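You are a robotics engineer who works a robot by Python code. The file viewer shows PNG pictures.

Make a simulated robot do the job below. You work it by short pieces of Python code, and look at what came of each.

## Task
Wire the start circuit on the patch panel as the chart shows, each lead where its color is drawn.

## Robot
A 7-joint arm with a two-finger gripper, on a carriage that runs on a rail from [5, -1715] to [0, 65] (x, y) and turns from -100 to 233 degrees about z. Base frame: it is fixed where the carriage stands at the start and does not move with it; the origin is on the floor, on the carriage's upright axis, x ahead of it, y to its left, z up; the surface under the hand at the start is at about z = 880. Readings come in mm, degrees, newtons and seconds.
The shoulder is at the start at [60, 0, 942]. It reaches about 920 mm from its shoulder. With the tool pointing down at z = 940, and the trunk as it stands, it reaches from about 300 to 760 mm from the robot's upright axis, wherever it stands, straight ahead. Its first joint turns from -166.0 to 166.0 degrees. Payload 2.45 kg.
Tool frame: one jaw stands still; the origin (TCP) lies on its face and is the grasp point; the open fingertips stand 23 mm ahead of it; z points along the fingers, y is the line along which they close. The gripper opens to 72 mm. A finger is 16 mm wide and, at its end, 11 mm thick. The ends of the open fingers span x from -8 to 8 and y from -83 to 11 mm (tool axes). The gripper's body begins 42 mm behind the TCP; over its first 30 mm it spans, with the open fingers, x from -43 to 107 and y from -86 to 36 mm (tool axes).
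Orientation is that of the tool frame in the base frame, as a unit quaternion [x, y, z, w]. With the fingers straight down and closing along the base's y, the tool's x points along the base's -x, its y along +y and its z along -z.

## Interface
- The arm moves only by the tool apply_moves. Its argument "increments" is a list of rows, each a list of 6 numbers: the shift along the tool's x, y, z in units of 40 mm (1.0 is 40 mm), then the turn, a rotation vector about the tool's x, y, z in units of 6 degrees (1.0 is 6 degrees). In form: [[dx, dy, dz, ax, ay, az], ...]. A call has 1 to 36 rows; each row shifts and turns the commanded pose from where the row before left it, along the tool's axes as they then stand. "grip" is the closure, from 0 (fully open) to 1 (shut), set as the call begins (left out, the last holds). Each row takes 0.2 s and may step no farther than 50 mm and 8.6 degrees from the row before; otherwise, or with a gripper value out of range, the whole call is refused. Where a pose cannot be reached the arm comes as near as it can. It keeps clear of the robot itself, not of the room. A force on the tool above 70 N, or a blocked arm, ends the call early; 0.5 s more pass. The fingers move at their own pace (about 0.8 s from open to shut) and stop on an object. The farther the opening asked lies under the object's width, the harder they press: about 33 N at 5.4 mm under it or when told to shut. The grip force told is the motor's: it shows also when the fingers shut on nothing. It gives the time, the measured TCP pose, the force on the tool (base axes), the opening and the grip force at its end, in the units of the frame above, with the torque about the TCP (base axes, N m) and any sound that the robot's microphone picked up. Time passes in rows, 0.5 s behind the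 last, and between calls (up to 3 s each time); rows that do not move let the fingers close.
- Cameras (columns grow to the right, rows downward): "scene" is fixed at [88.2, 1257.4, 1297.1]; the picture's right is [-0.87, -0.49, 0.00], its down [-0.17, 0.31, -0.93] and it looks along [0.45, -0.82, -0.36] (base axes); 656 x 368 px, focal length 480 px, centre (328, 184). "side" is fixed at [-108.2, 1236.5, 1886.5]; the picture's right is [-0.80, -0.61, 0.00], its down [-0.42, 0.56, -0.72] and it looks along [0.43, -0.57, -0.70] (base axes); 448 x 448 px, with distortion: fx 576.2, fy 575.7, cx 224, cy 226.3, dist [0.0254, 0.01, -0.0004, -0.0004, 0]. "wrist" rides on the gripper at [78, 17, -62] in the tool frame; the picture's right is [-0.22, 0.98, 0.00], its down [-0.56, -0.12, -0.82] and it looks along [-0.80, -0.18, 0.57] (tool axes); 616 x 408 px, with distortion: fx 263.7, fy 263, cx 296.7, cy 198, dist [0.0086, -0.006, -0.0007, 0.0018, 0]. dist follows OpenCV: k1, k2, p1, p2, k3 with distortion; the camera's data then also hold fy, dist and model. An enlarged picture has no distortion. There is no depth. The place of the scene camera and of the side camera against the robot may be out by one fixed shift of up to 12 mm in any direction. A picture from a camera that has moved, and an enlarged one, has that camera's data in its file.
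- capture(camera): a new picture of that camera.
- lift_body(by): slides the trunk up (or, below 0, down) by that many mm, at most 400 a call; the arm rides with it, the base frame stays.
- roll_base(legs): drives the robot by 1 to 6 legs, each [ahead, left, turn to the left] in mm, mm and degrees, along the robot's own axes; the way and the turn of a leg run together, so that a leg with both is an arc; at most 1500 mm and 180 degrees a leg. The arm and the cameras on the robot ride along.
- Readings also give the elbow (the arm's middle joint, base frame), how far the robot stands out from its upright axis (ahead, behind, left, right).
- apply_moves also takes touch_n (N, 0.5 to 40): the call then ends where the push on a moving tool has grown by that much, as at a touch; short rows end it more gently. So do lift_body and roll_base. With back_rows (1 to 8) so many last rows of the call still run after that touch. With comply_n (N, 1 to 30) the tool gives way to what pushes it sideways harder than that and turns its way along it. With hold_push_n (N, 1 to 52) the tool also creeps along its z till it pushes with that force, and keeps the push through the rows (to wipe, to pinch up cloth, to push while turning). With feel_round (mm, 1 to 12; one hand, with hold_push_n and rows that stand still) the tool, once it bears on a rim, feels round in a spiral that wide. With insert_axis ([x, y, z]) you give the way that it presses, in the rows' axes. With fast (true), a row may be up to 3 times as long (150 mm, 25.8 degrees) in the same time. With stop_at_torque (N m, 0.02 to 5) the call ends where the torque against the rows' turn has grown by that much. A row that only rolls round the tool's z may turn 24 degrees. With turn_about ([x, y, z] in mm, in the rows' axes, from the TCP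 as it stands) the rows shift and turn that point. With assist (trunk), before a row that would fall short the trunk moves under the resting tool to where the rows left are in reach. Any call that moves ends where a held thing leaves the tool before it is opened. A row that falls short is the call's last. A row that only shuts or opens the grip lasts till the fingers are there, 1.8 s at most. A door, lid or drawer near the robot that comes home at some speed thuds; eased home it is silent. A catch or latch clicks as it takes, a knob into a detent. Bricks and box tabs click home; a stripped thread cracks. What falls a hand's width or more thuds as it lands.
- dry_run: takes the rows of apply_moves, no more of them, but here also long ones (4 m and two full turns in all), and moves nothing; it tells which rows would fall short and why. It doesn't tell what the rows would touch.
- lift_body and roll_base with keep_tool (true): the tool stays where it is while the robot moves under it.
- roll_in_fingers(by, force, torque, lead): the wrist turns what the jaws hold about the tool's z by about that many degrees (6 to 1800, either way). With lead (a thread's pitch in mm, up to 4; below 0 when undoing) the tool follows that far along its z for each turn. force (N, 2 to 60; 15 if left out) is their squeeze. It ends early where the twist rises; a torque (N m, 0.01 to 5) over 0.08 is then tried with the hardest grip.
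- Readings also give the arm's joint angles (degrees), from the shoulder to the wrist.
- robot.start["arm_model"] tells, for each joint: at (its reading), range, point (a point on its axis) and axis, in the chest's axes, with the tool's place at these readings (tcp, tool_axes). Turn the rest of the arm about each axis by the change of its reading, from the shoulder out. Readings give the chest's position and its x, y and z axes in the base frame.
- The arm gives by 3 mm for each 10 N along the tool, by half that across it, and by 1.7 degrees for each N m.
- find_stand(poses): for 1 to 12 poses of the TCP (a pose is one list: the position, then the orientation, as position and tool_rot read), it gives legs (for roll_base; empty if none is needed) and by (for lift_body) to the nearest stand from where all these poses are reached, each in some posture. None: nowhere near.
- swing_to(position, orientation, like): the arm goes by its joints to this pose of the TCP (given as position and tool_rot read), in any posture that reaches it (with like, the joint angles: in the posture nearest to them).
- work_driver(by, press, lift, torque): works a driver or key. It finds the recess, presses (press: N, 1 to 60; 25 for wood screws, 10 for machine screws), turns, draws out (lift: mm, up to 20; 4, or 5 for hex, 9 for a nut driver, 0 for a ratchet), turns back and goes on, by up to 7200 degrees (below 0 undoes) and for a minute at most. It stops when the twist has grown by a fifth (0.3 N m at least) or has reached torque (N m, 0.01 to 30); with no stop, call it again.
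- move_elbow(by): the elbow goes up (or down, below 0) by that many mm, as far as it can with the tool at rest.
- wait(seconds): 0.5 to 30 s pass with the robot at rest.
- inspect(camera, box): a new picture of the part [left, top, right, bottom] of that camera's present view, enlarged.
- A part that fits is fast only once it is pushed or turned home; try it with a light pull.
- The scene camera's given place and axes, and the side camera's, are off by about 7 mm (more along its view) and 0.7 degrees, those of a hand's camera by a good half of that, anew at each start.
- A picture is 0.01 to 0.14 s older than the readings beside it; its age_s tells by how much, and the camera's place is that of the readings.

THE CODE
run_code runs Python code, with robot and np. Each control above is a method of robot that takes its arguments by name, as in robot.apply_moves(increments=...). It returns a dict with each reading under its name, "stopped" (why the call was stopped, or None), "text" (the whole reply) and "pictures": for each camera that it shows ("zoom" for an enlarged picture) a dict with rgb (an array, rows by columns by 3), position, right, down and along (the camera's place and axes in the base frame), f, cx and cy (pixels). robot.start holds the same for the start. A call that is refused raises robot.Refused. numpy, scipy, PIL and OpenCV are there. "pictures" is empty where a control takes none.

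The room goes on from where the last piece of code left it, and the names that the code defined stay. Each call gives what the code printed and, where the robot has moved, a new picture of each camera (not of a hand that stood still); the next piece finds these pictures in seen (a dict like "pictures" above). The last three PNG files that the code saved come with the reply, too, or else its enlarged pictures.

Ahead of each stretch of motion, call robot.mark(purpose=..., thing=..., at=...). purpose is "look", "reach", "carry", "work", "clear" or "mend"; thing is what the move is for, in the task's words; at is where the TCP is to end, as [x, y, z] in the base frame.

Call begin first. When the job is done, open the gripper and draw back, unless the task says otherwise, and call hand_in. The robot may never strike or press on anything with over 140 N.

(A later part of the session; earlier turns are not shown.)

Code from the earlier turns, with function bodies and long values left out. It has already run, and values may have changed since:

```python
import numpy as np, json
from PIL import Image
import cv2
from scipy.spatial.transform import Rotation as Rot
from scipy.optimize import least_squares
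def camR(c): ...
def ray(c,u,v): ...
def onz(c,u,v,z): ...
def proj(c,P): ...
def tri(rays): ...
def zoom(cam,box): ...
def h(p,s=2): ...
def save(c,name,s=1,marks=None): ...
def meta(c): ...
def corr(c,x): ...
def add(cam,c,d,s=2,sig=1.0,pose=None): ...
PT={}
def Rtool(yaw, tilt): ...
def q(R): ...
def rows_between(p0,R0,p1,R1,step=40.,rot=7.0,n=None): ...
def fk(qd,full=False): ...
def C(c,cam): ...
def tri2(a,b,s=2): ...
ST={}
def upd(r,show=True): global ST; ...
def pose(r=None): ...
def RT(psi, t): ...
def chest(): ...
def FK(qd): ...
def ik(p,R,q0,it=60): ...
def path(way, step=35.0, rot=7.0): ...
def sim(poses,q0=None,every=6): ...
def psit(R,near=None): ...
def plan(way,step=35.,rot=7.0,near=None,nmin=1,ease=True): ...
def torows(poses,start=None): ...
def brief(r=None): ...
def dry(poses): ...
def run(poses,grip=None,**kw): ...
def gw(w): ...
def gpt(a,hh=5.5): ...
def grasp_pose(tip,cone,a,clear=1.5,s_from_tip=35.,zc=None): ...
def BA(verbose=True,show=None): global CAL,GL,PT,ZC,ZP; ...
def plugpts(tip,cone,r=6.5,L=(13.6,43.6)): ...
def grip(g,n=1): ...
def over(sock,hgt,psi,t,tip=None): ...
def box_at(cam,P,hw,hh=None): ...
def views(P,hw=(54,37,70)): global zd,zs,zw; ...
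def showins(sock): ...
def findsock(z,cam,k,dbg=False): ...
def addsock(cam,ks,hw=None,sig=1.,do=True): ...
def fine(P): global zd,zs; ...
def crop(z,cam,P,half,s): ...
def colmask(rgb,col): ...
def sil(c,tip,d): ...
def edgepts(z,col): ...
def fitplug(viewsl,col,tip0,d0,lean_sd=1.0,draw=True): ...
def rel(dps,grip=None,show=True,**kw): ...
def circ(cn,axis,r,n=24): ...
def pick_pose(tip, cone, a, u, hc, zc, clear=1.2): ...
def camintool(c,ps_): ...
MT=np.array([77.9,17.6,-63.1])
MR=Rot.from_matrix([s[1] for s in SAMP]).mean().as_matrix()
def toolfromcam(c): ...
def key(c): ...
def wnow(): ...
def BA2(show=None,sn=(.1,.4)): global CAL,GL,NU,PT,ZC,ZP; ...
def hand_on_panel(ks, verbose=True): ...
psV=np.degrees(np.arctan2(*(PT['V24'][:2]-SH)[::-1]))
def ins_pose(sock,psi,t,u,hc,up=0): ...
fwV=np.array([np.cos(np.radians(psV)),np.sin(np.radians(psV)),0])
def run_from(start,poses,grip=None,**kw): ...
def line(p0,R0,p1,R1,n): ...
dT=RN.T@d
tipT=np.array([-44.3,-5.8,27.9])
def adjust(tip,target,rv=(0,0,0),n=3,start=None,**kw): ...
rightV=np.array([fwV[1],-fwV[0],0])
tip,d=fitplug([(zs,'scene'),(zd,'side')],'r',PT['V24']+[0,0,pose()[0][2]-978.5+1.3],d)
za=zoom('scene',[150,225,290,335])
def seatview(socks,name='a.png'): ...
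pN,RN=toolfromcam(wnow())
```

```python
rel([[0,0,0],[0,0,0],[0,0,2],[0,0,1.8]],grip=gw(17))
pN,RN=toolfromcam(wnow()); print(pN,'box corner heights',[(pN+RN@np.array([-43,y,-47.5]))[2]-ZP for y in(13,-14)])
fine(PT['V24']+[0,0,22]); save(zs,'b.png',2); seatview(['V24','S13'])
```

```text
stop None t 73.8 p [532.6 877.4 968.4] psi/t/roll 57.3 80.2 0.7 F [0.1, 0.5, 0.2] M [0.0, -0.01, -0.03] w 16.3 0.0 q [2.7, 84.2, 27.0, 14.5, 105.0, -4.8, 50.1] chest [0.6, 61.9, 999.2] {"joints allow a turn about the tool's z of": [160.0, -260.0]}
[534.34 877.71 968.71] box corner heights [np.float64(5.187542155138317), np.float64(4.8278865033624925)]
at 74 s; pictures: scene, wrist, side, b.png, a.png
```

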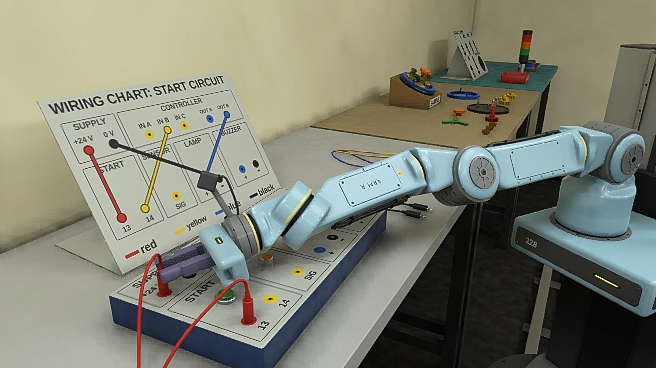

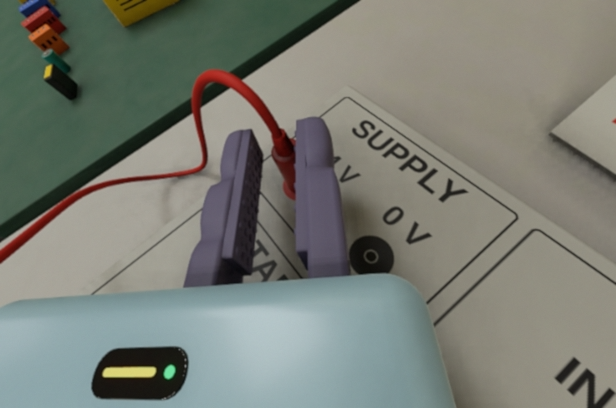

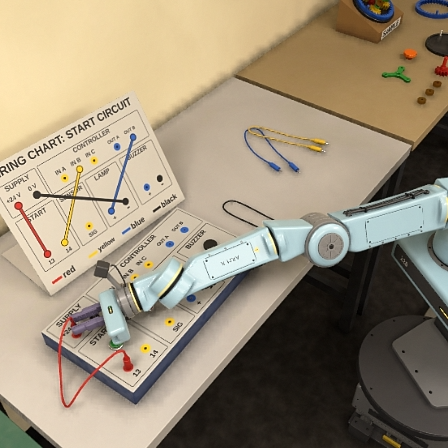

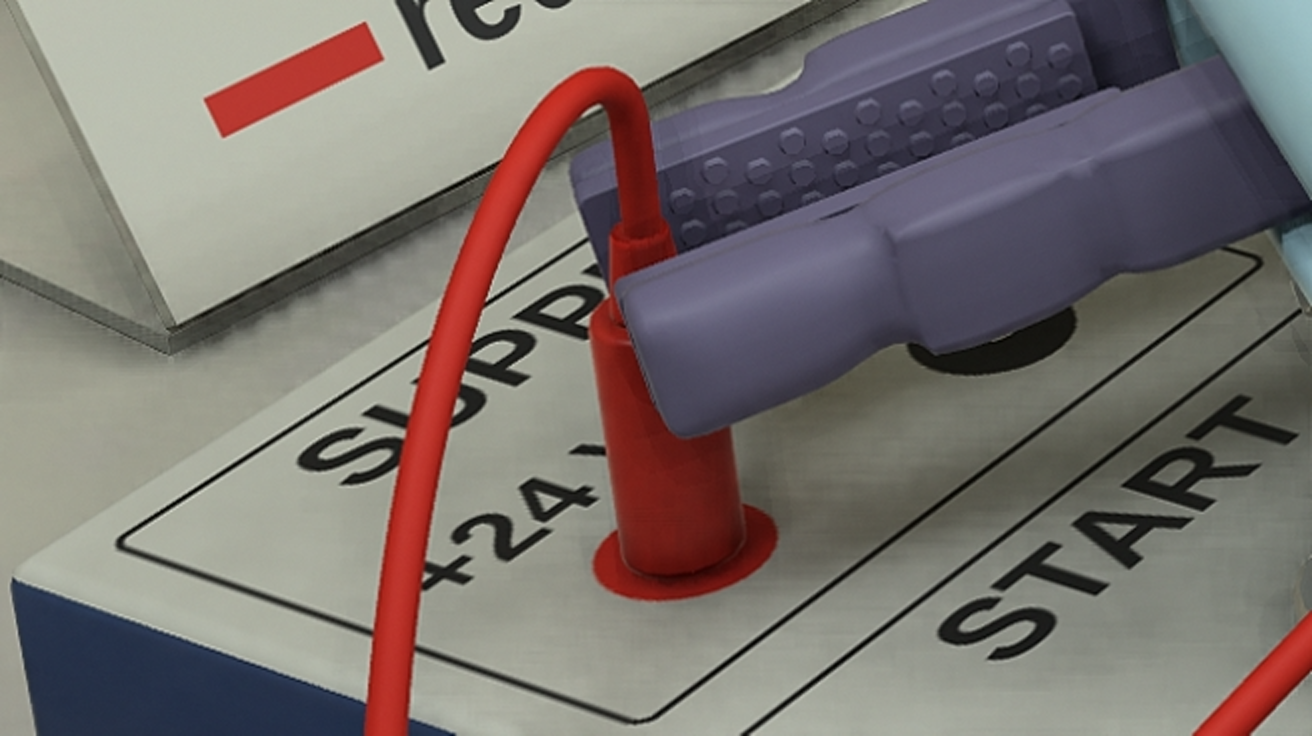

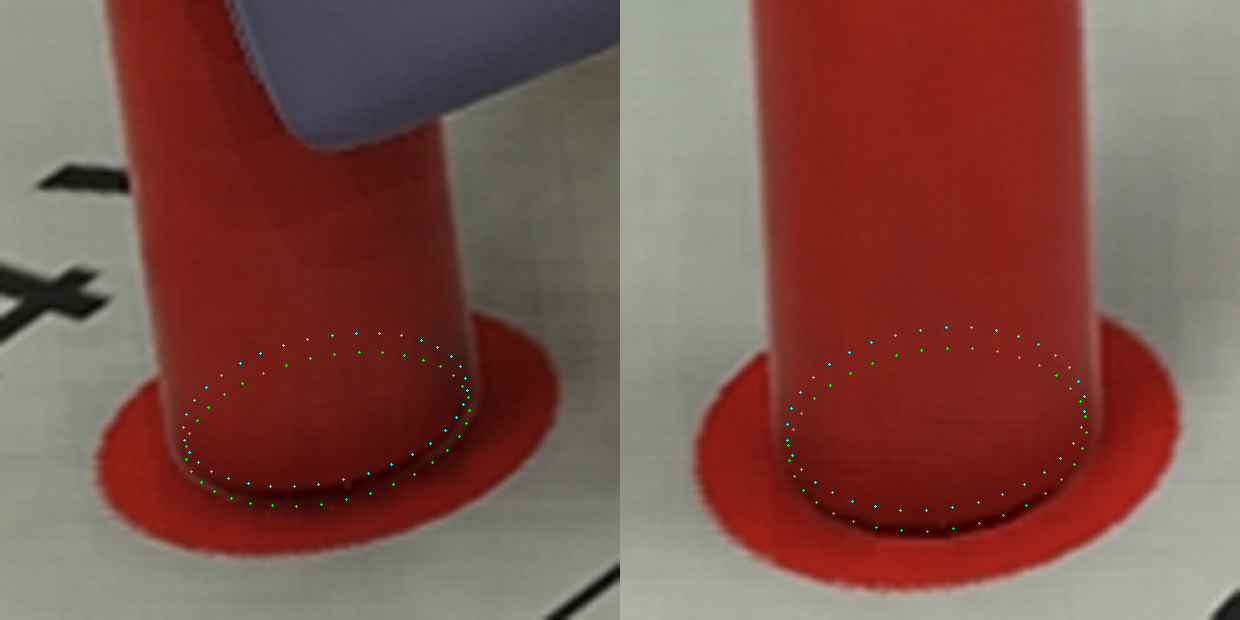

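```python
rel([[-.3,0,-.3],[0,0,0]],grip=1.0)
rel([[0,0,-1.4]]*5+[[0,0,0]]*2,touch_n=16)
seatview(['V24','S13']); print('moment about right axis',np.array(ST['moment'])@rightV)
```

```text
stop None t 74.8 p [532.3 877.5 968.2] psi/t/roll 57.3 80.4 0.6 F [-0.9, 0.9, 1.9] M [0.05, 0.03, 0.02] w 11.8 33.1 q [2.7, 84.3, 27.0, 14.4, 105.0, -4.7, 50.2] chest [0.4, 61.8, 999.2] {"joints allow a turn about the tool's z of": [160.0, -330.0]}
stop None t 77.0 p [531.6 876.3 966.1] psi/t/roll 57.3 80.7 0.6 F [-1.4, -1.0, 9.8] M [0.22, 0.0, 0.02] w 11.8 32.4 q [2.4, 84.7, 25.5, 13.8, 104.6, -4.1, 51.7] chest [0.1, 61.3, 999.2] {'mean force': [-1.69, 0.15, 9.88], "joints allow a turn about the tool's z of": [160.0, -360.0]}
moment about right axis 0.18500326720515975
at 77 s; pictures: scene, wrist, side, a.png
```

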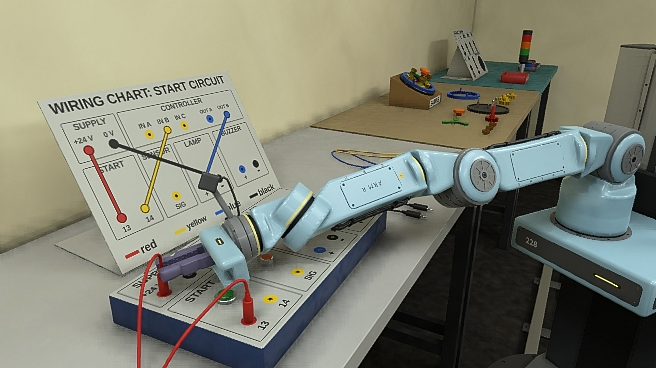

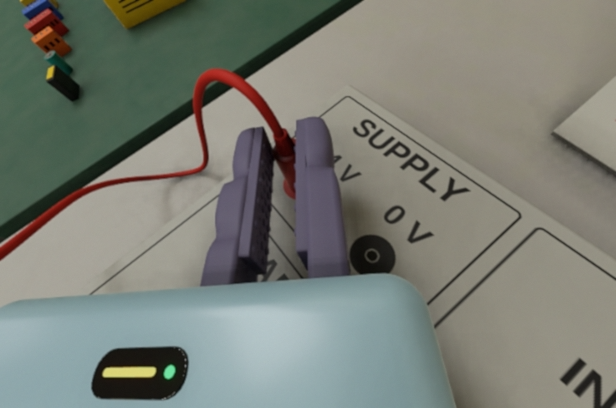

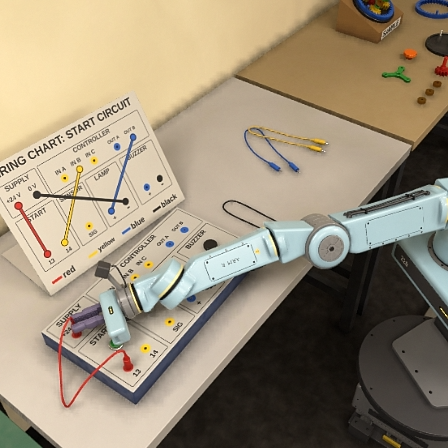

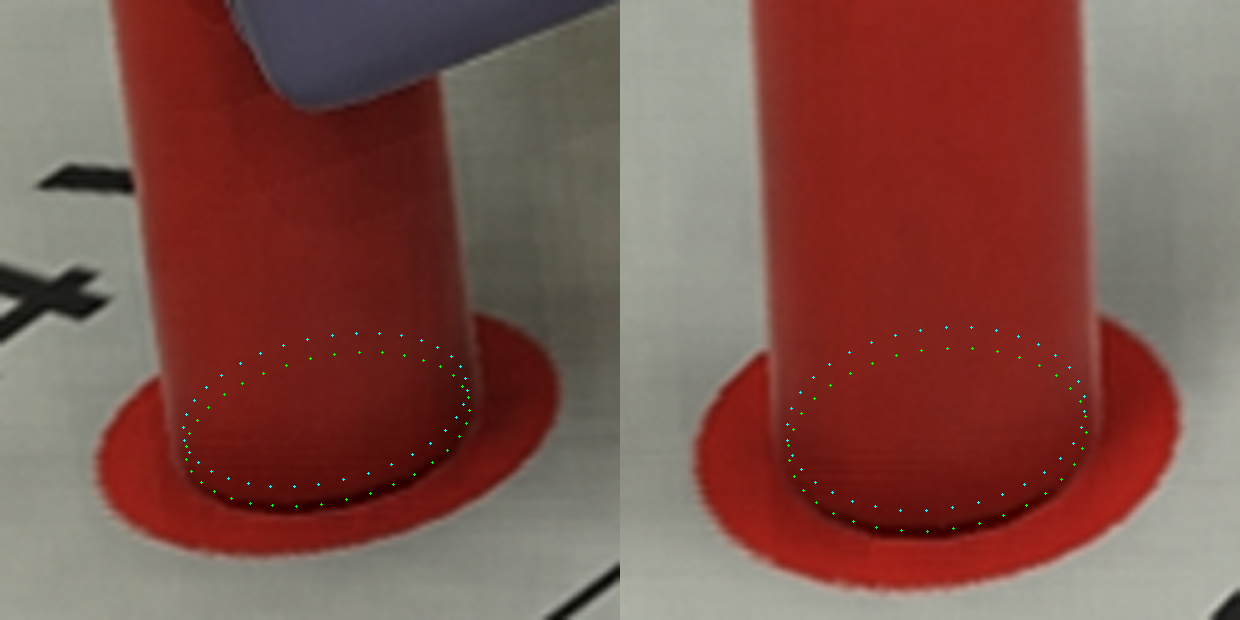

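```python
rel([[0,0,3],[0,0,3],[0,0,1.5],[0,0,0],[0,0,0]])
seatview(['V24','S13'])
for k in ['K1','K2','Y1','Y2','B1','B2']: print(k,PT[k+'t'],PT[k+'c'])
pg,psi=pick_pose(PT['K1t'],PT['K1c'],30,6.0,17.5,ZC); print(pg,psi,ZC)
p,R=pose()
wayK=[(p+rightV*2.5-fwV*6+[0,0,10],psV,80),(p+rightV*4-fwV*35+[0,0,50],psV,78),([470,690,1075],45,55),([390,420,1020],10,-12),(pg+[0,0,40],psi,-30)]
ps=plan(wayK,step=32,rot=6.5); dry(ps)
```

```text
stop None t 78.8 p [532.5 877.9 966.6] psi/t/roll 57.5 80.0 0.7 F [0.2, -0.3, -1.6] M [-0.08, 0.05, 0.05] w 11.8 32.5 q [2.5, 83.9, 23.8, 15.2, 104.1, -4.2, 53.9] chest [-1.4, 62.7, 1002.0] {'mean force': [-0.65, -0.15, -0.36], "joints allow a turn about the tool's z of": [160.0, -360.0]}
K1 [331.76 352.15 886.37] [385.75 352.13 886.34]
K2 [332.82 394.45 886.44] [386.68 394.93 886.43]
Y1 [483.5   -0.8  886.58] [535.55  13.69 886.48]
Y2 [473.58  36.48 886.52] [526.62  46.65 886.39]
B1 [479.69 160.06 886.52] [530.86 139.46 886.47]
B2 [520.7  184.94 886.47] [573.65 174.54 886.4 ]
[374.35 344.58 904.41] -0.019052594706219825 886.4873334518571
24 rows: would fall short: row 21, 22, 24 (row 21: joint 5 at its end (1 is at the shoulder); short by 28.0 mm and 7.0 degrees; another posture of the arm reaches the last pose; with assist the robot looks for a place from which the rows are in reach)
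at 79 s; pictures: scene, wrist, side, a.png
```

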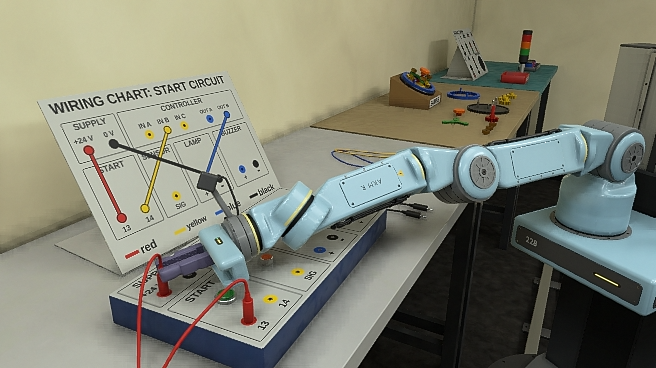

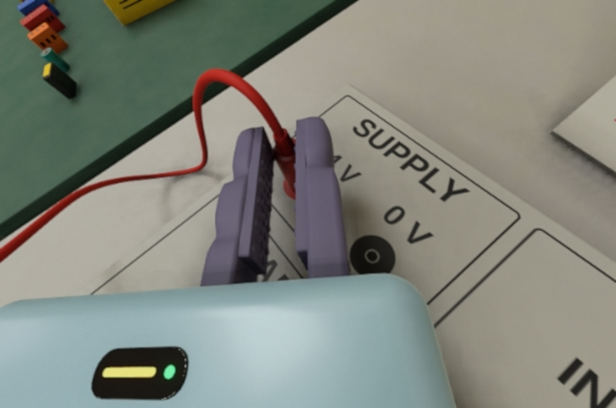

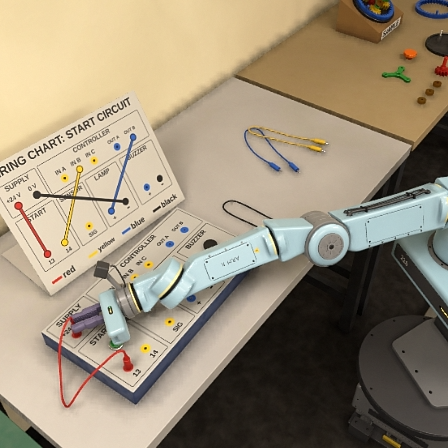

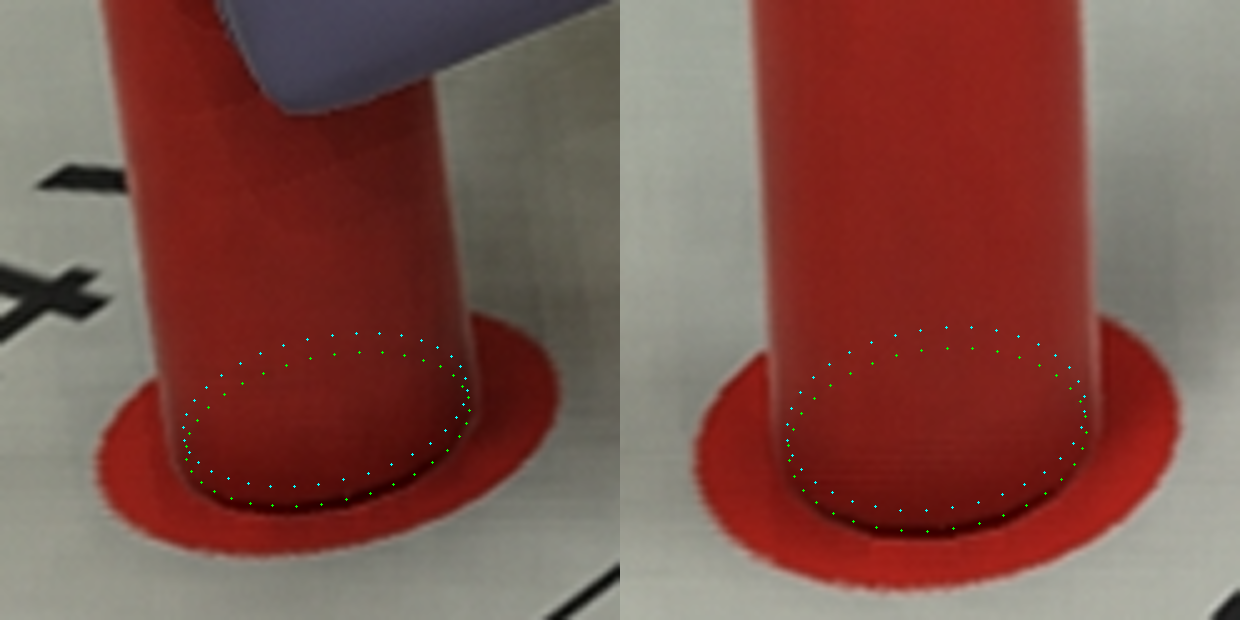

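```python
rel([[0,0,1.2],[0,0,1.0],[0,0,0],[0,0,0]])
p,R=pose()
for ps1_,ps2_,t2_ in[(62,72,55),(66,80,50),(60,66,45),(70,85,55)]:
    wayK=[(p+rightV*2.5-fwV*6+[0,0,10],psV,80),(p+rightV*4-fwV*35+[0,0,50],ps1_,77),([480,740,1070],ps2_,t2_),([430,560,1060],45,15),([385,400,1005],10,-20),(pg+[0,0,40],psi,-30)]
    ps=plan(wayK,step=32,rot=6.5); print(ps1_,ps2_,t2_); dry(ps)
seatview(['V24','S13'])
```

```text
stop None t 80.2 p [531.8 877.1 969.1] psi/t/roll 57.2 79.9 0.8 F [0.9, -0.2, -5.8] M [-0.14, 0.06, 0.03] w 11.8 33.1 q [2.5, 83.6, 23.4, 15.6, 104.3, -4.3, 54.2] chest [-1.3, 62.9, 1002.0] {'mean force': [0.06, -0.36, -5.37], "joints allow a turn about the tool's z of": [160.0, -330.0]}
62 72 55
25 rows: every row is in reach
66 80 50
26 rows: every row is in reach
60 66 45
25 rows: every row is in reach
70 85 55
27 rows: every row is in reach
at 80 s; pictures: scene, wrist, side, a.png
```

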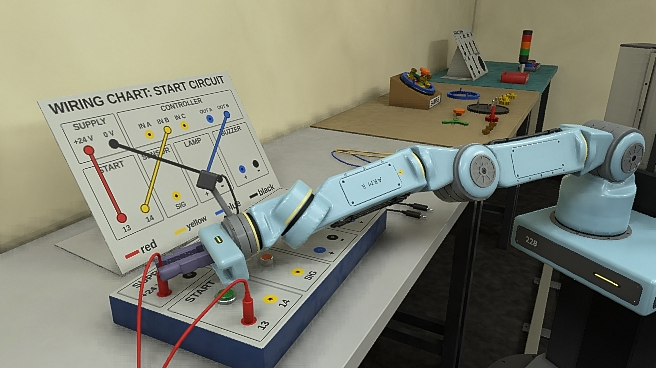

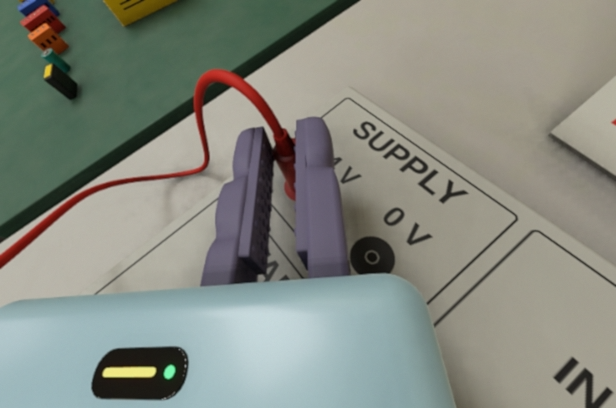

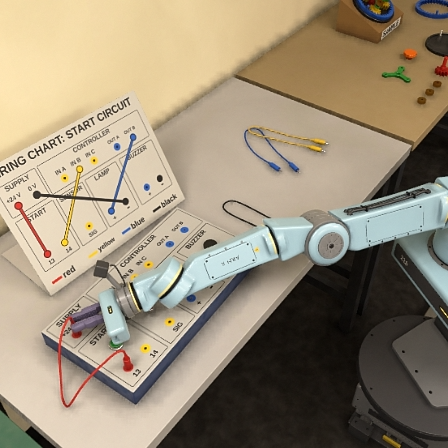

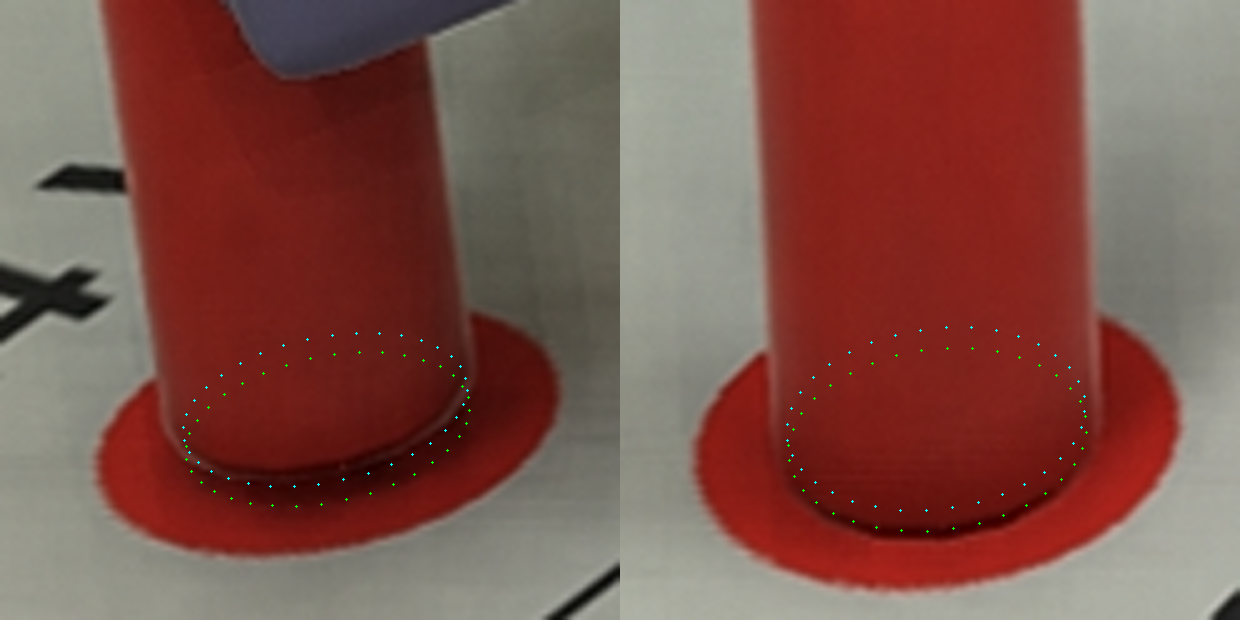

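```python
rel([[0,0,-2]]*3+[[0,0,-1.5]]*3+[[0,0,0]]*2,touch_n=22)
seatview(['V24','S13']); print('moment about right axis',np.array(ST['moment'])@rightV)
```

```text
stop None t 82.5 p [533.  877.  967.4] psi/t/roll 57.6 80.7 0.4 F [-1.8, -0.7, 8.8] M [0.11, 0.03, 0.03] w 11.8 33.0 q [2.1, 84.6, 21.7, 14.0, 104.1, -3.2, 55.6] chest [-0.7, 63.0, 1001.6] {'mean force': [-1.22, -0.8, 8.26], "joints allow a turn about the tool's z of": [160.0, -360.0]}
moment about right axis 0.07626703377277891
at 82 s; pictures: scene, wrist, side, a.png
```

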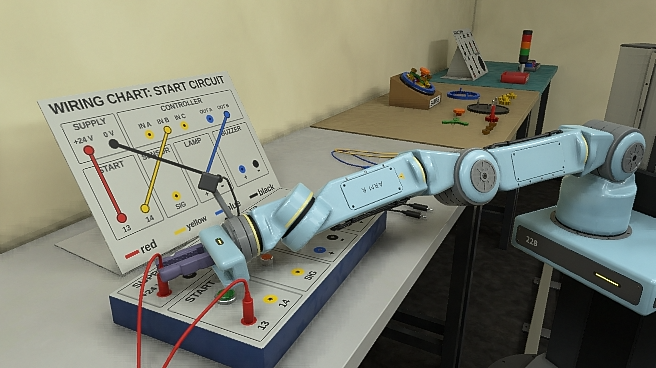

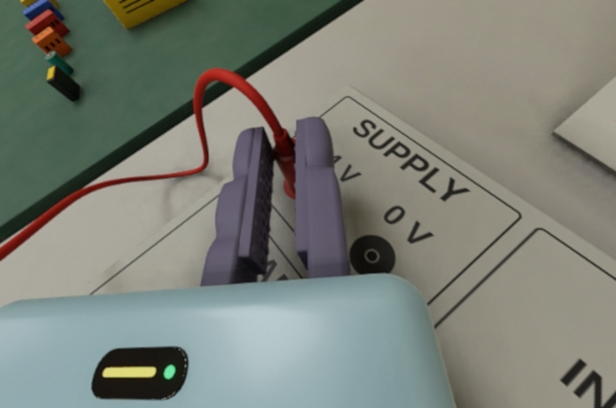

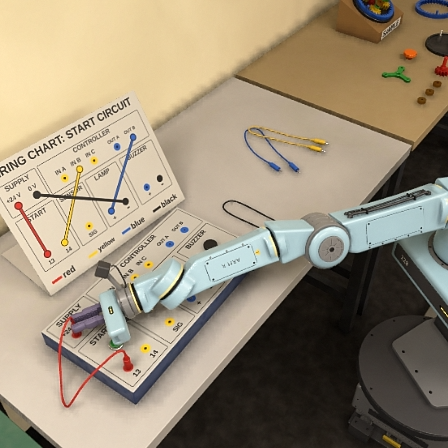

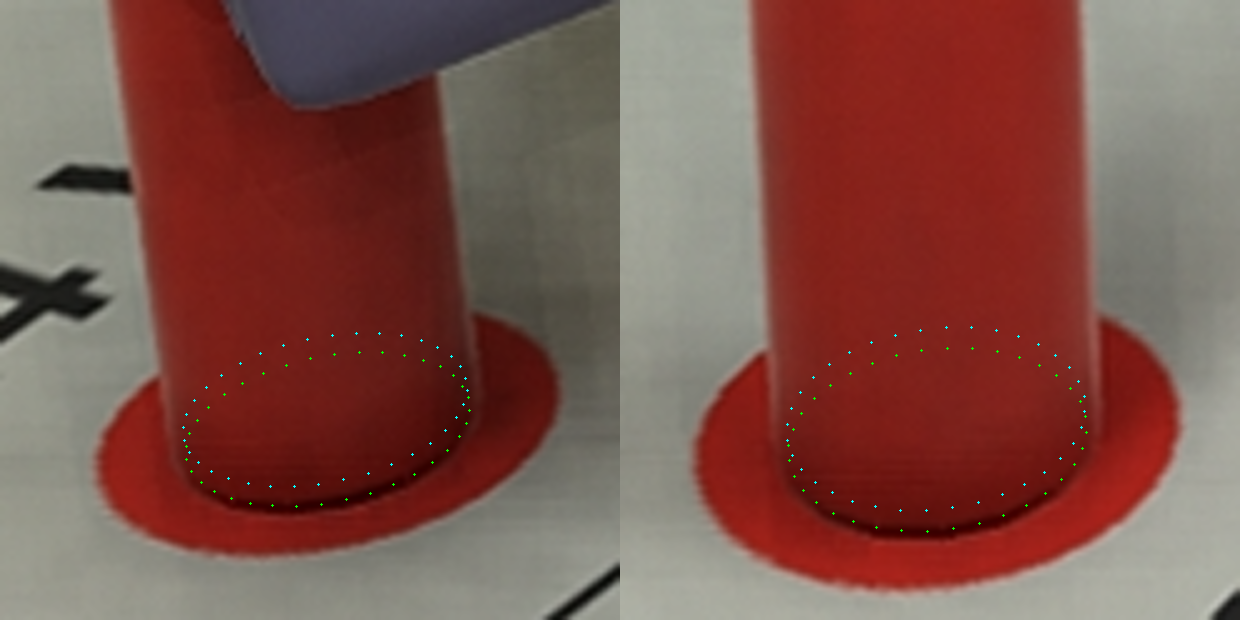

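```python
robot.mark(purpose='clear',thing='red plug in +24 V',at=[515,845,1015])
rel([[0,0,2.5],[0,0,2.0]])
grip(gw(26))
p,R=pose()
robot.mark(purpose='reach',thing='black lead, first plug',at=[float(v) for v in pg])
wayK=[(p+rightV*2.5-fwV*6+[0,0,10],psV,80),(p+rightV*4-fwV*35+[0,0,50],62,77),([480,740,1070],72,55),([430,560,1060],45,15),([385,400,1005],10,-20),(pg+[0,0,40],psi,-30)]
ps=plan(wayK,step=30,rot=6.2); rows=torows(ps); txt=robot.dry_run(increments=rows)['text']; print(len(rows),txt)
if txt.startswith('every'):
    run(ps)
    seatview(['V24','S13'])
    z1=zoom('wrist',[170,0,420,170]); save(z1,'b.png',2,proj(C(z1,'wrist'),plugpts(PT['K1t'],PT['K1c'])))
```

```text
stop None t 83.0 p [533.1 877.3 967.6] psi/t/roll 57.4 80.4 0.5 F [0.5, 0.2, 1.8] M [0.07, 0.04, -0.01] w 11.8 33.3 q [2.2, 84.2, 21.4, 14.7, 104.0, -3.4, 56.1] chest [-0.4, 63.5, 1001.5] {"joints allow a turn about the tool's z of": [160.0, -260.0]}
stop None t 83.8 p [533.8 877.2 964.8] psi/t/roll 57.3 80.1 1.0 F [0.7, -1.5, 0.4] M [-0.02, 0.0, -0.02] w 25.5 0.1 q [2.2, 84.2, 21.3, 14.9, 103.9, -3.6, 56.0] chest [0.4, 62.9, 1000.5] {'mean force': [-0.18, -0.13, 0.69], "joints allow a turn about the tool's z of": [160.0, -260.0]}
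27 every row is in reach
stop None t 91.8 p [371.5 346.5 942.2] psi/t/roll -0.3 -29.9 -0.2 F [0.2, 0.2, 0.6] M [-0.01, 0.0, 0.02] w 25.5 0.2 q [-6.9, 43.0, -51.3, 107.4, 9.1, 97.1, 143.3] chest [0.4, 63.0, 1000.0] {"joints allow a turn about the tool's z of": [100.0, -360.0]}
at 92 s; pictures: scene, wrist, side, a.png, b.png
```

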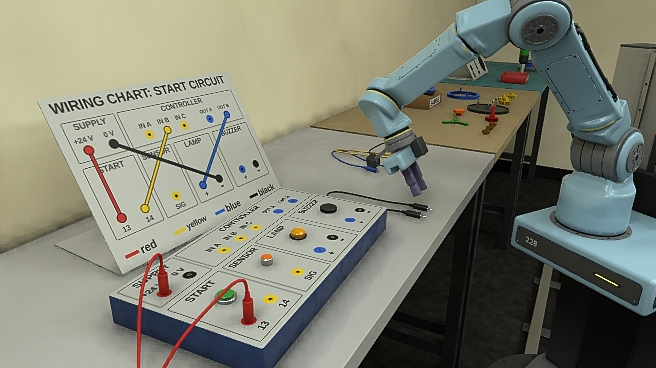

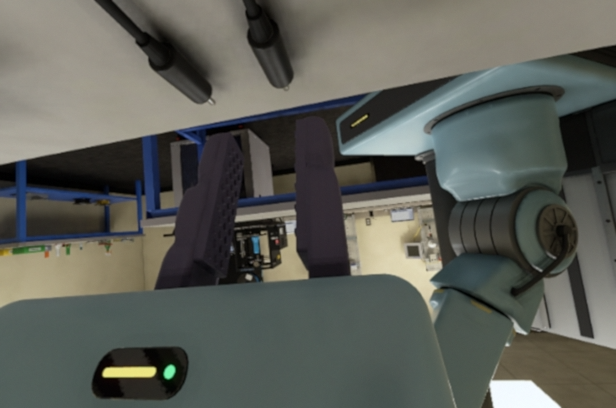

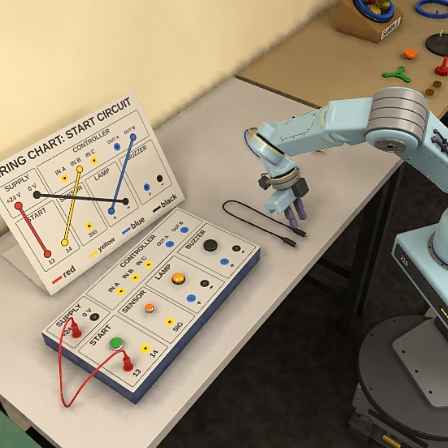

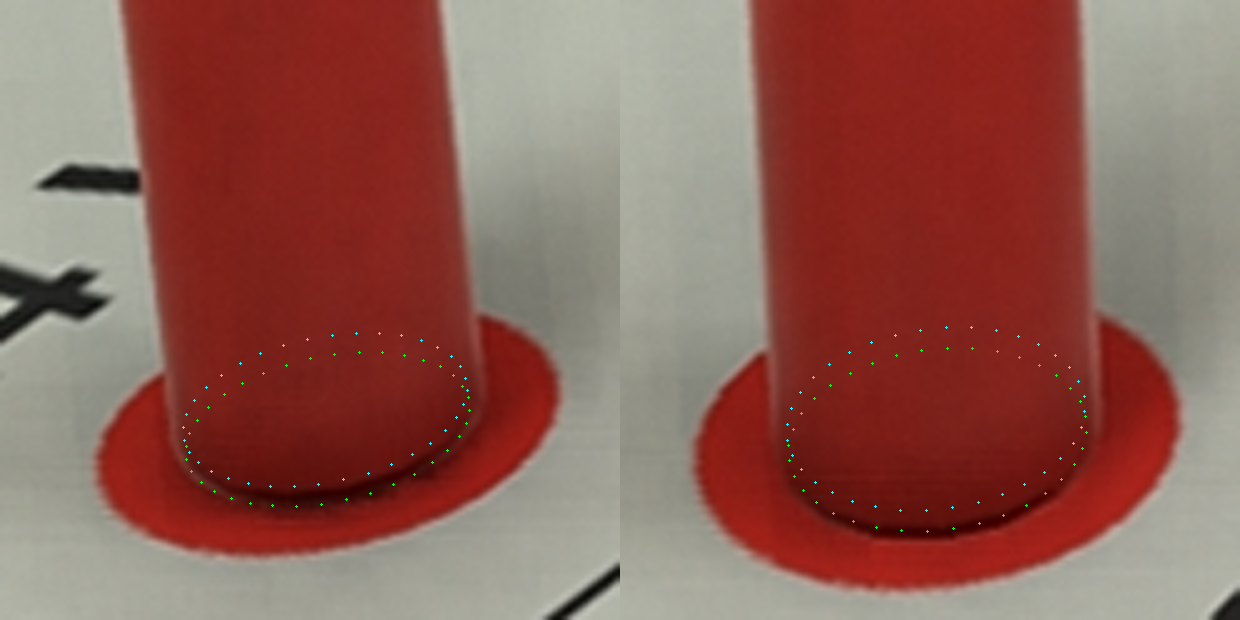

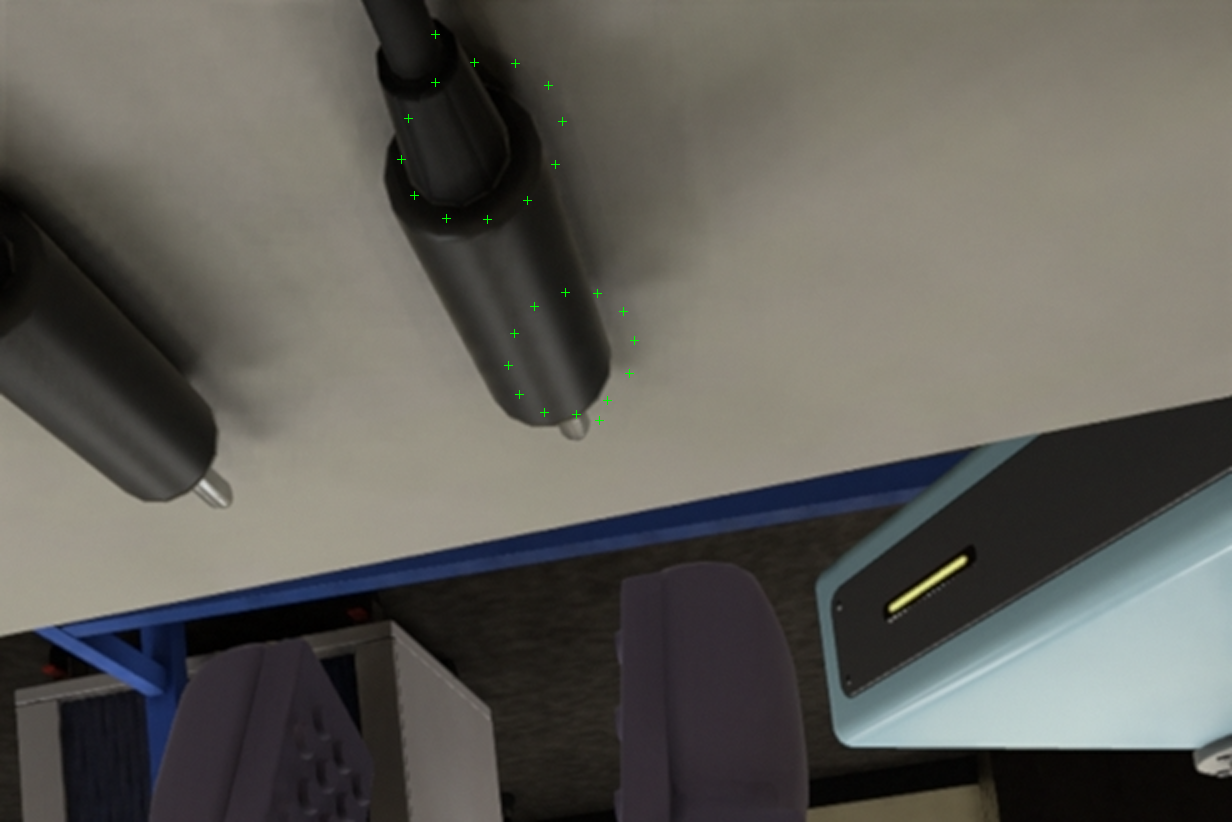

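```python
def meanpose():
    pc,Rc=toolfromcam(wnow()); pr,Rr=pose(); pf,Rf=FK(ST['joint angles'])[:2]
    return (pc+pr+.5*pf)/2.5,Rot.from_matrix([Rc,Rr]).mean().as_matrix(),pc,Rc
def wristfixed(z,pm,Rm):
    # the wrist picture, re-posed on the mean hand pose
    c=dict(z); c['position']=pm+Rm@MT; c['right'],c['down'],c['along']=MR@Rm.T; return c
def edgepts(z,col,bg=70):
    f,im=colmask(z['rgb'],col)
    if col=='k': f=(KTH-im.max(2))/200.
    m=(f>0).astype(np.uint8)
    cs,_=cv2.findContours(m,cv2.RETR_LIST,cv2.CHAIN_APPROX_NONE); pts=np.concatenate([c[:,0,:] for c in cs if len(c)>20]).astype(float)
    g=cv2.GaussianBlur(m.astype(np.float32),(0,0),1.5); gx=cv2.Sobel(g,cv2.CV_32F,1,0); gy=cv2.Sobel(g,cv2.CV_32F,0,1)
    ii=pts[:,1].astype(int);jj=pts[:,0].astype(int); n=-np.c_[gx[ii,jj],gy[ii,jj]]; n/=np.linalg.norm(n,axis=1)[:,None]+1e-9
    o=pts+4*n; H,W=m.shape; ok=(o[:,0]>0)&(o[:,0]<W-1)&(o[:,1]>0)&(o[:,1]<H-1); pts,n,o=pts[ok],n[ok],o[ok]
    oc=im[o[:,1].round().astype(int),o[:,0].round().astype(int)]
    ok=(oc[:,1]>(KTH+20 if col=='k' else bg))&(oc[:,1]>=oc[:,2]-3)&(np.abs(oc[:,0]-oc[:,1])<35)
    return pts[ok]+.5+.5*n[ok],n[ok]
KTH=85
def fitlying(z,col,tip0,cone0,zc,gates=(4,2,.8,.5),name='a.png'):
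    c=C(z,'wrist'); pts,n=edgepts(z,col); d0=cone0-tip0; a0=np.arctan2(d0[1],d0[0]); mid=(tip0+cone0)/2; mid[2]=zc; x=np.zeros(6)
    def un(x):
        a=a0+np.radians(x[3]); d=np.array([np.cos(a),np.sin(a),np.radians(x[4])]); d/=np.linalg.norm(d); return mid+x[:3]-26.7*d,d
    def dist(pts,x):
        tip,d=un(x); eq=sil(c,tip,d).equations; D=pts@eq[:,:2].T+eq[:,2]; k=D.argmax(1)
        return D.max(1)/(c['f']/((tip+25*d-c['position'])@c['along']))-x[5],eq[k,:2]
    for gate in gates:
        D,N=dist(pts,x); sel=pts[(np.abs(D)<gate)&((N*n).sum(1)>.85)]
        s=least_squares(lambda x:np.r_[dist(sel,x)[0]/.4,x[:2]/4,x[2]/.5,x[3]/3,x[4]/.3,(x[5]+.05)/.1],x,loss='soft_l1'); x=s.x
    tip,d=un(x); print('lying fit n',len(sel),'x',x,'sd',np.sqrt(np.diag(np.linalg.pinv(s.jac.T@s.jac))))
    im=cv2.resize(np.ascontiguousarray(z['rgb']),None,fx=2,fy=2,interpolation=cv2.INTER_CUBIC); hl=sil(c,tip,d)
    cv2.polylines(im,[np.round(hl.points[hl.vertices]*2-.5).astype(np.int32)],True,(0,255,255),1)
    for p_ in sel[::2]: cv2.circle(im,(int(p_[0]*2),int(p_[1]*2)),1,(0,255,0),-1)
    Image.fromarray(im).save(name)
    return tip,tip+53.4*d
pN,RN,pc,Rc=meanpose(); print(pN,pc,pose()[0],FK(ST['joint angles'])[0])
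tK,cK=fitlying(wristfixed(z1,pN,RN),'k',PT['K1t'],PT['K1c'],ZC); print(tK,cK)
```

```text
[372.17 346.41 942.54] [372.77 346.57 943.11] [371.5 346.5 942.2] [372.29 345.93 942.09]
lying fit n 189 x [-0.77  1.97  0.25 -0.62 -0.08 -0.03] sd [0.72 0.17 0.46 0.25 0.29 0.07]
[331.28 354.41 886.77] [384.68 353.81 886.7 ]
at 92 s; pictures: a.png
```

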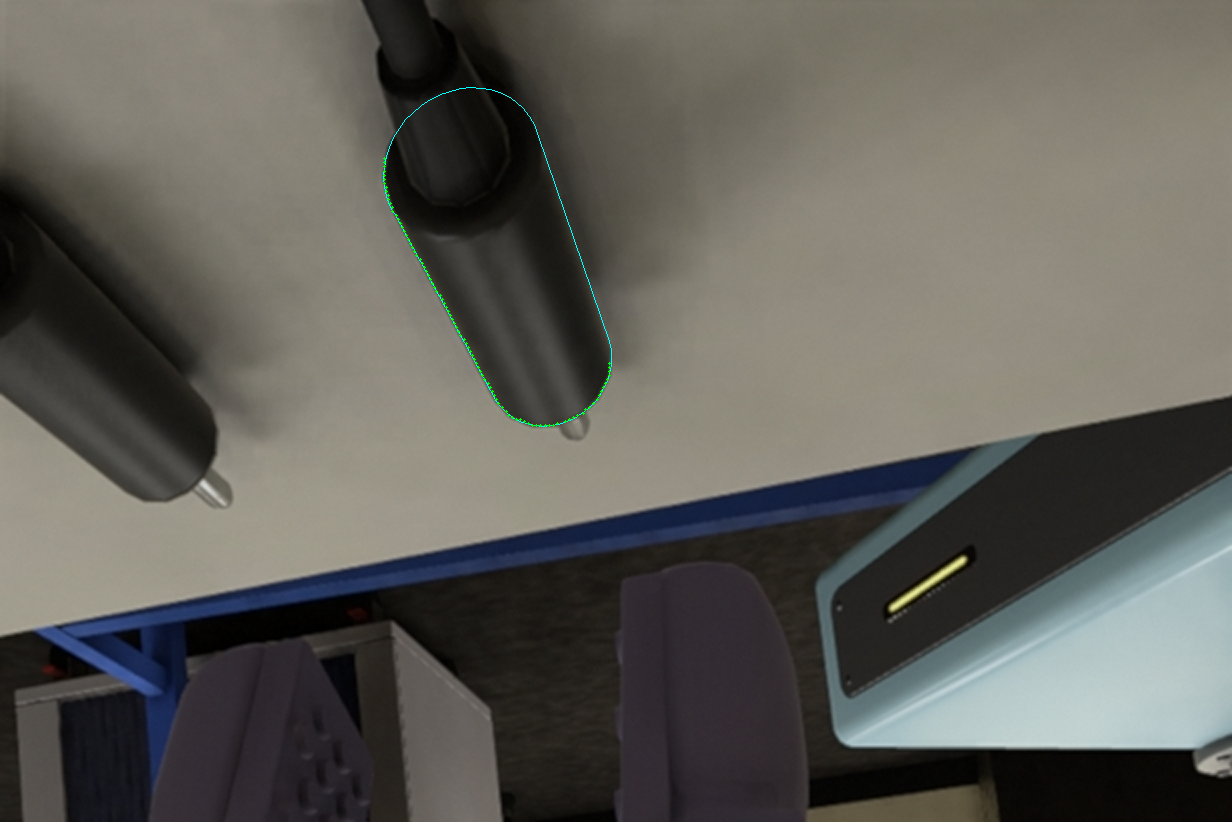

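```python
def do_pick(tip,cone,a,u=5.7,hc=18.,start=None):
    global tipT,dT,pN,RN
    zc=(tip[2]+cone[2])/2; pg,psi=pick_pose(tip,cone,a,u,hc,zc,clear=1.3); p,R=start or (pN,RN); R1=RT(psi,-a)
    mid=pg+[0,0,min(16,(p[2]-pg[2])*.5)]
    run_from((p,R),line(p,R,mid,R1,3)+line(mid,R1,pg,R1,3),touch_n=5)
    if ST['stopped']: return False
    grip(1.0)
    d=(cone-tip)/np.linalg.norm(cone-tip); tipT=R1.T@(tip-pg); tipT[1]=-5.9; dT=R1.T@d; dT[1]=0; print('tipT',tipT,'dT',dT)
    return 10.5<ST['gripper_width']<12.5
ok=do_pick(tK,cK,30); print(ok)
z1=zoom('wrist',[200,70,380,200]); save(z1,'a.png',2)
p,R=pose(); hv=over('LM',13,20,60); print(hv)
wayL=[(p+[4,2,50],0,-24),([385,440,1020],8,18),([395,570,1015],16,52),(hv+[0,-8,10],20,60),(hv,20,60)]
ps=plan(wayL,step=24,rot=6); dry(ps)
```

```text
stop None t 93.7 p [373.7 346.9 905. ] psi/t/roll -0.3 -30.1 -0.2 F [0.5, 0.0, 1.8] M [0.03, 0.0, -0.01] w 25.5 0.0 q [-5.1, 47.0, -48.9, 108.3, 14.0, 92.5, 142.7] chest [0.3, 62.8, 1000.8] {"joints allow a turn about the tool's z of": [100.0, -360.0]}
stop None t 94.5 p [373.7 346.9 905. ] psi/t/roll -0.3 -30.1 -0.1 F [-0.4, 0.2, -0.2] M [-0.02, 0.03, 0.0] w 11.1 32.9 q [-5.2, 47.0, -49.0, 108.3, 14.0, 92.5, 142.6] chest [0.3, 62.9, 1000.7] {'mean force': [-0.05, 0.05, 0.03], "joints allow a turn about the tool's z of": [100.0, -360.0]}
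tipT [-27.98  -5.9   37.14] dT [ 0.87  0.   -0.5 ]
True
[403.46 631.06 985.17]
20 rows: every row is in reach
at 95 s; pictures: scene, wrist, side, a.png
```

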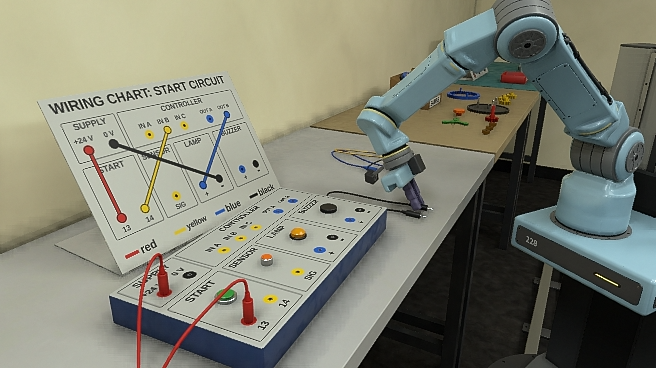

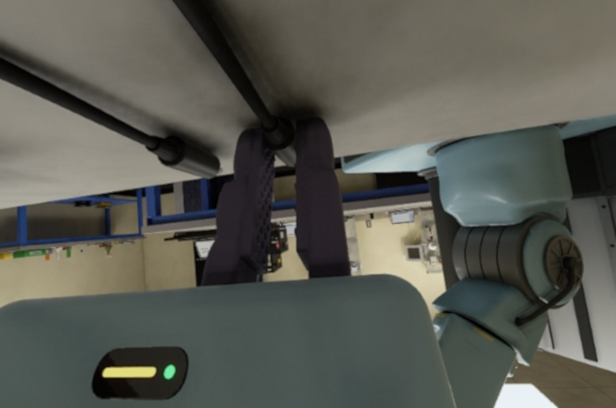

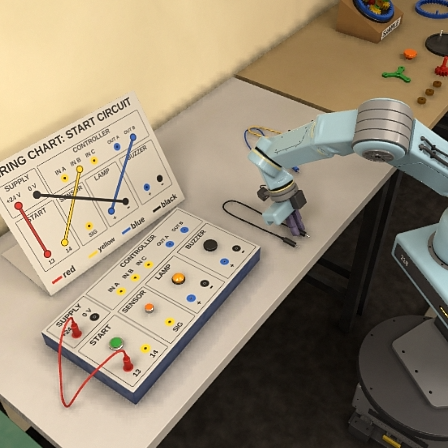

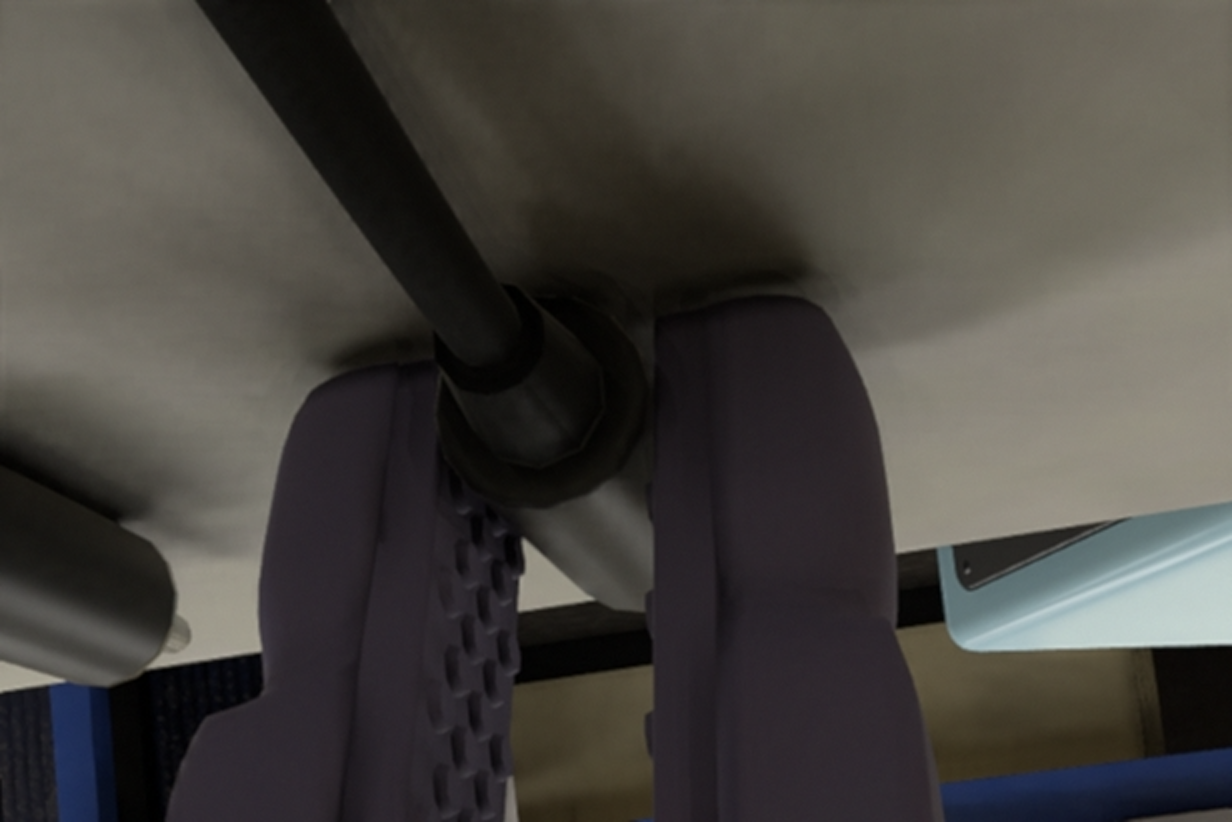

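```python
tipT=np.array([-28.6,-5.9,35.3]); hv=over('LM',13,20,60)
robot.mark(purpose='carry',thing='black lead, first plug to LAMP minus',at=[float(v) for v in hv])
wayL=[(p+[4,2,50],0,-24),([385,440,1020],8,18),([395,570,1015],16,52),(hv+[0,-8,10],20,60),(hv,20,60)]
run(plan(wayL,step=24,rot=6))
def measure(sock,col,up=28,guess=None):
    global pN,RN,tip,d
    pN,RN,_,_=meanpose(); fine(PT[sock]+[0,0,up])
    tip,d=fitplug([(zs,'scene'),(zd,'side')],col,pN+RN@tipT if guess is None else guess,RN@dT)
    print('tip rel socket',tip-PT[sock],'lean',np.degrees(d[:2]),'in tool',RN.T@(tip-pN),'expected rel',pN+RN@tipT-PT[sock])
KTH=100
measure('LM','k')
z6=zoom('side',[170,170,330,330]); save(z6,'c.png',2)
```

```text
stop None t 99.0 p [407.5 629.8 984.7] psi/t/roll 20.0 60.0 -0.0 F [-0.3, -0.1, 0.2] M [-0.01, -0.02, 0.0] w 11.1 33.1 q [-49.5, 62.4, -72.0, 102.3, 95.9, 12.2, 139.9] chest [0.3, 62.8, 1000.5] {"joints allow a turn about the tool's z of": [100.0, -310.0]}
fit n [107, 58] rms 0.15 dr -0.01 sd [0.2  0.3  0.14 0.67 0.44]
tip rel socket [ 1.35 -0.45 12.12] lean [ 2.16 -2.23] in tool [-29.01  -7.62  35.21] expected rel [ 2.2  -1.97 12.43]
at 99 s; pictures: scene, wrist, side, a.png, b.png, c.png
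```

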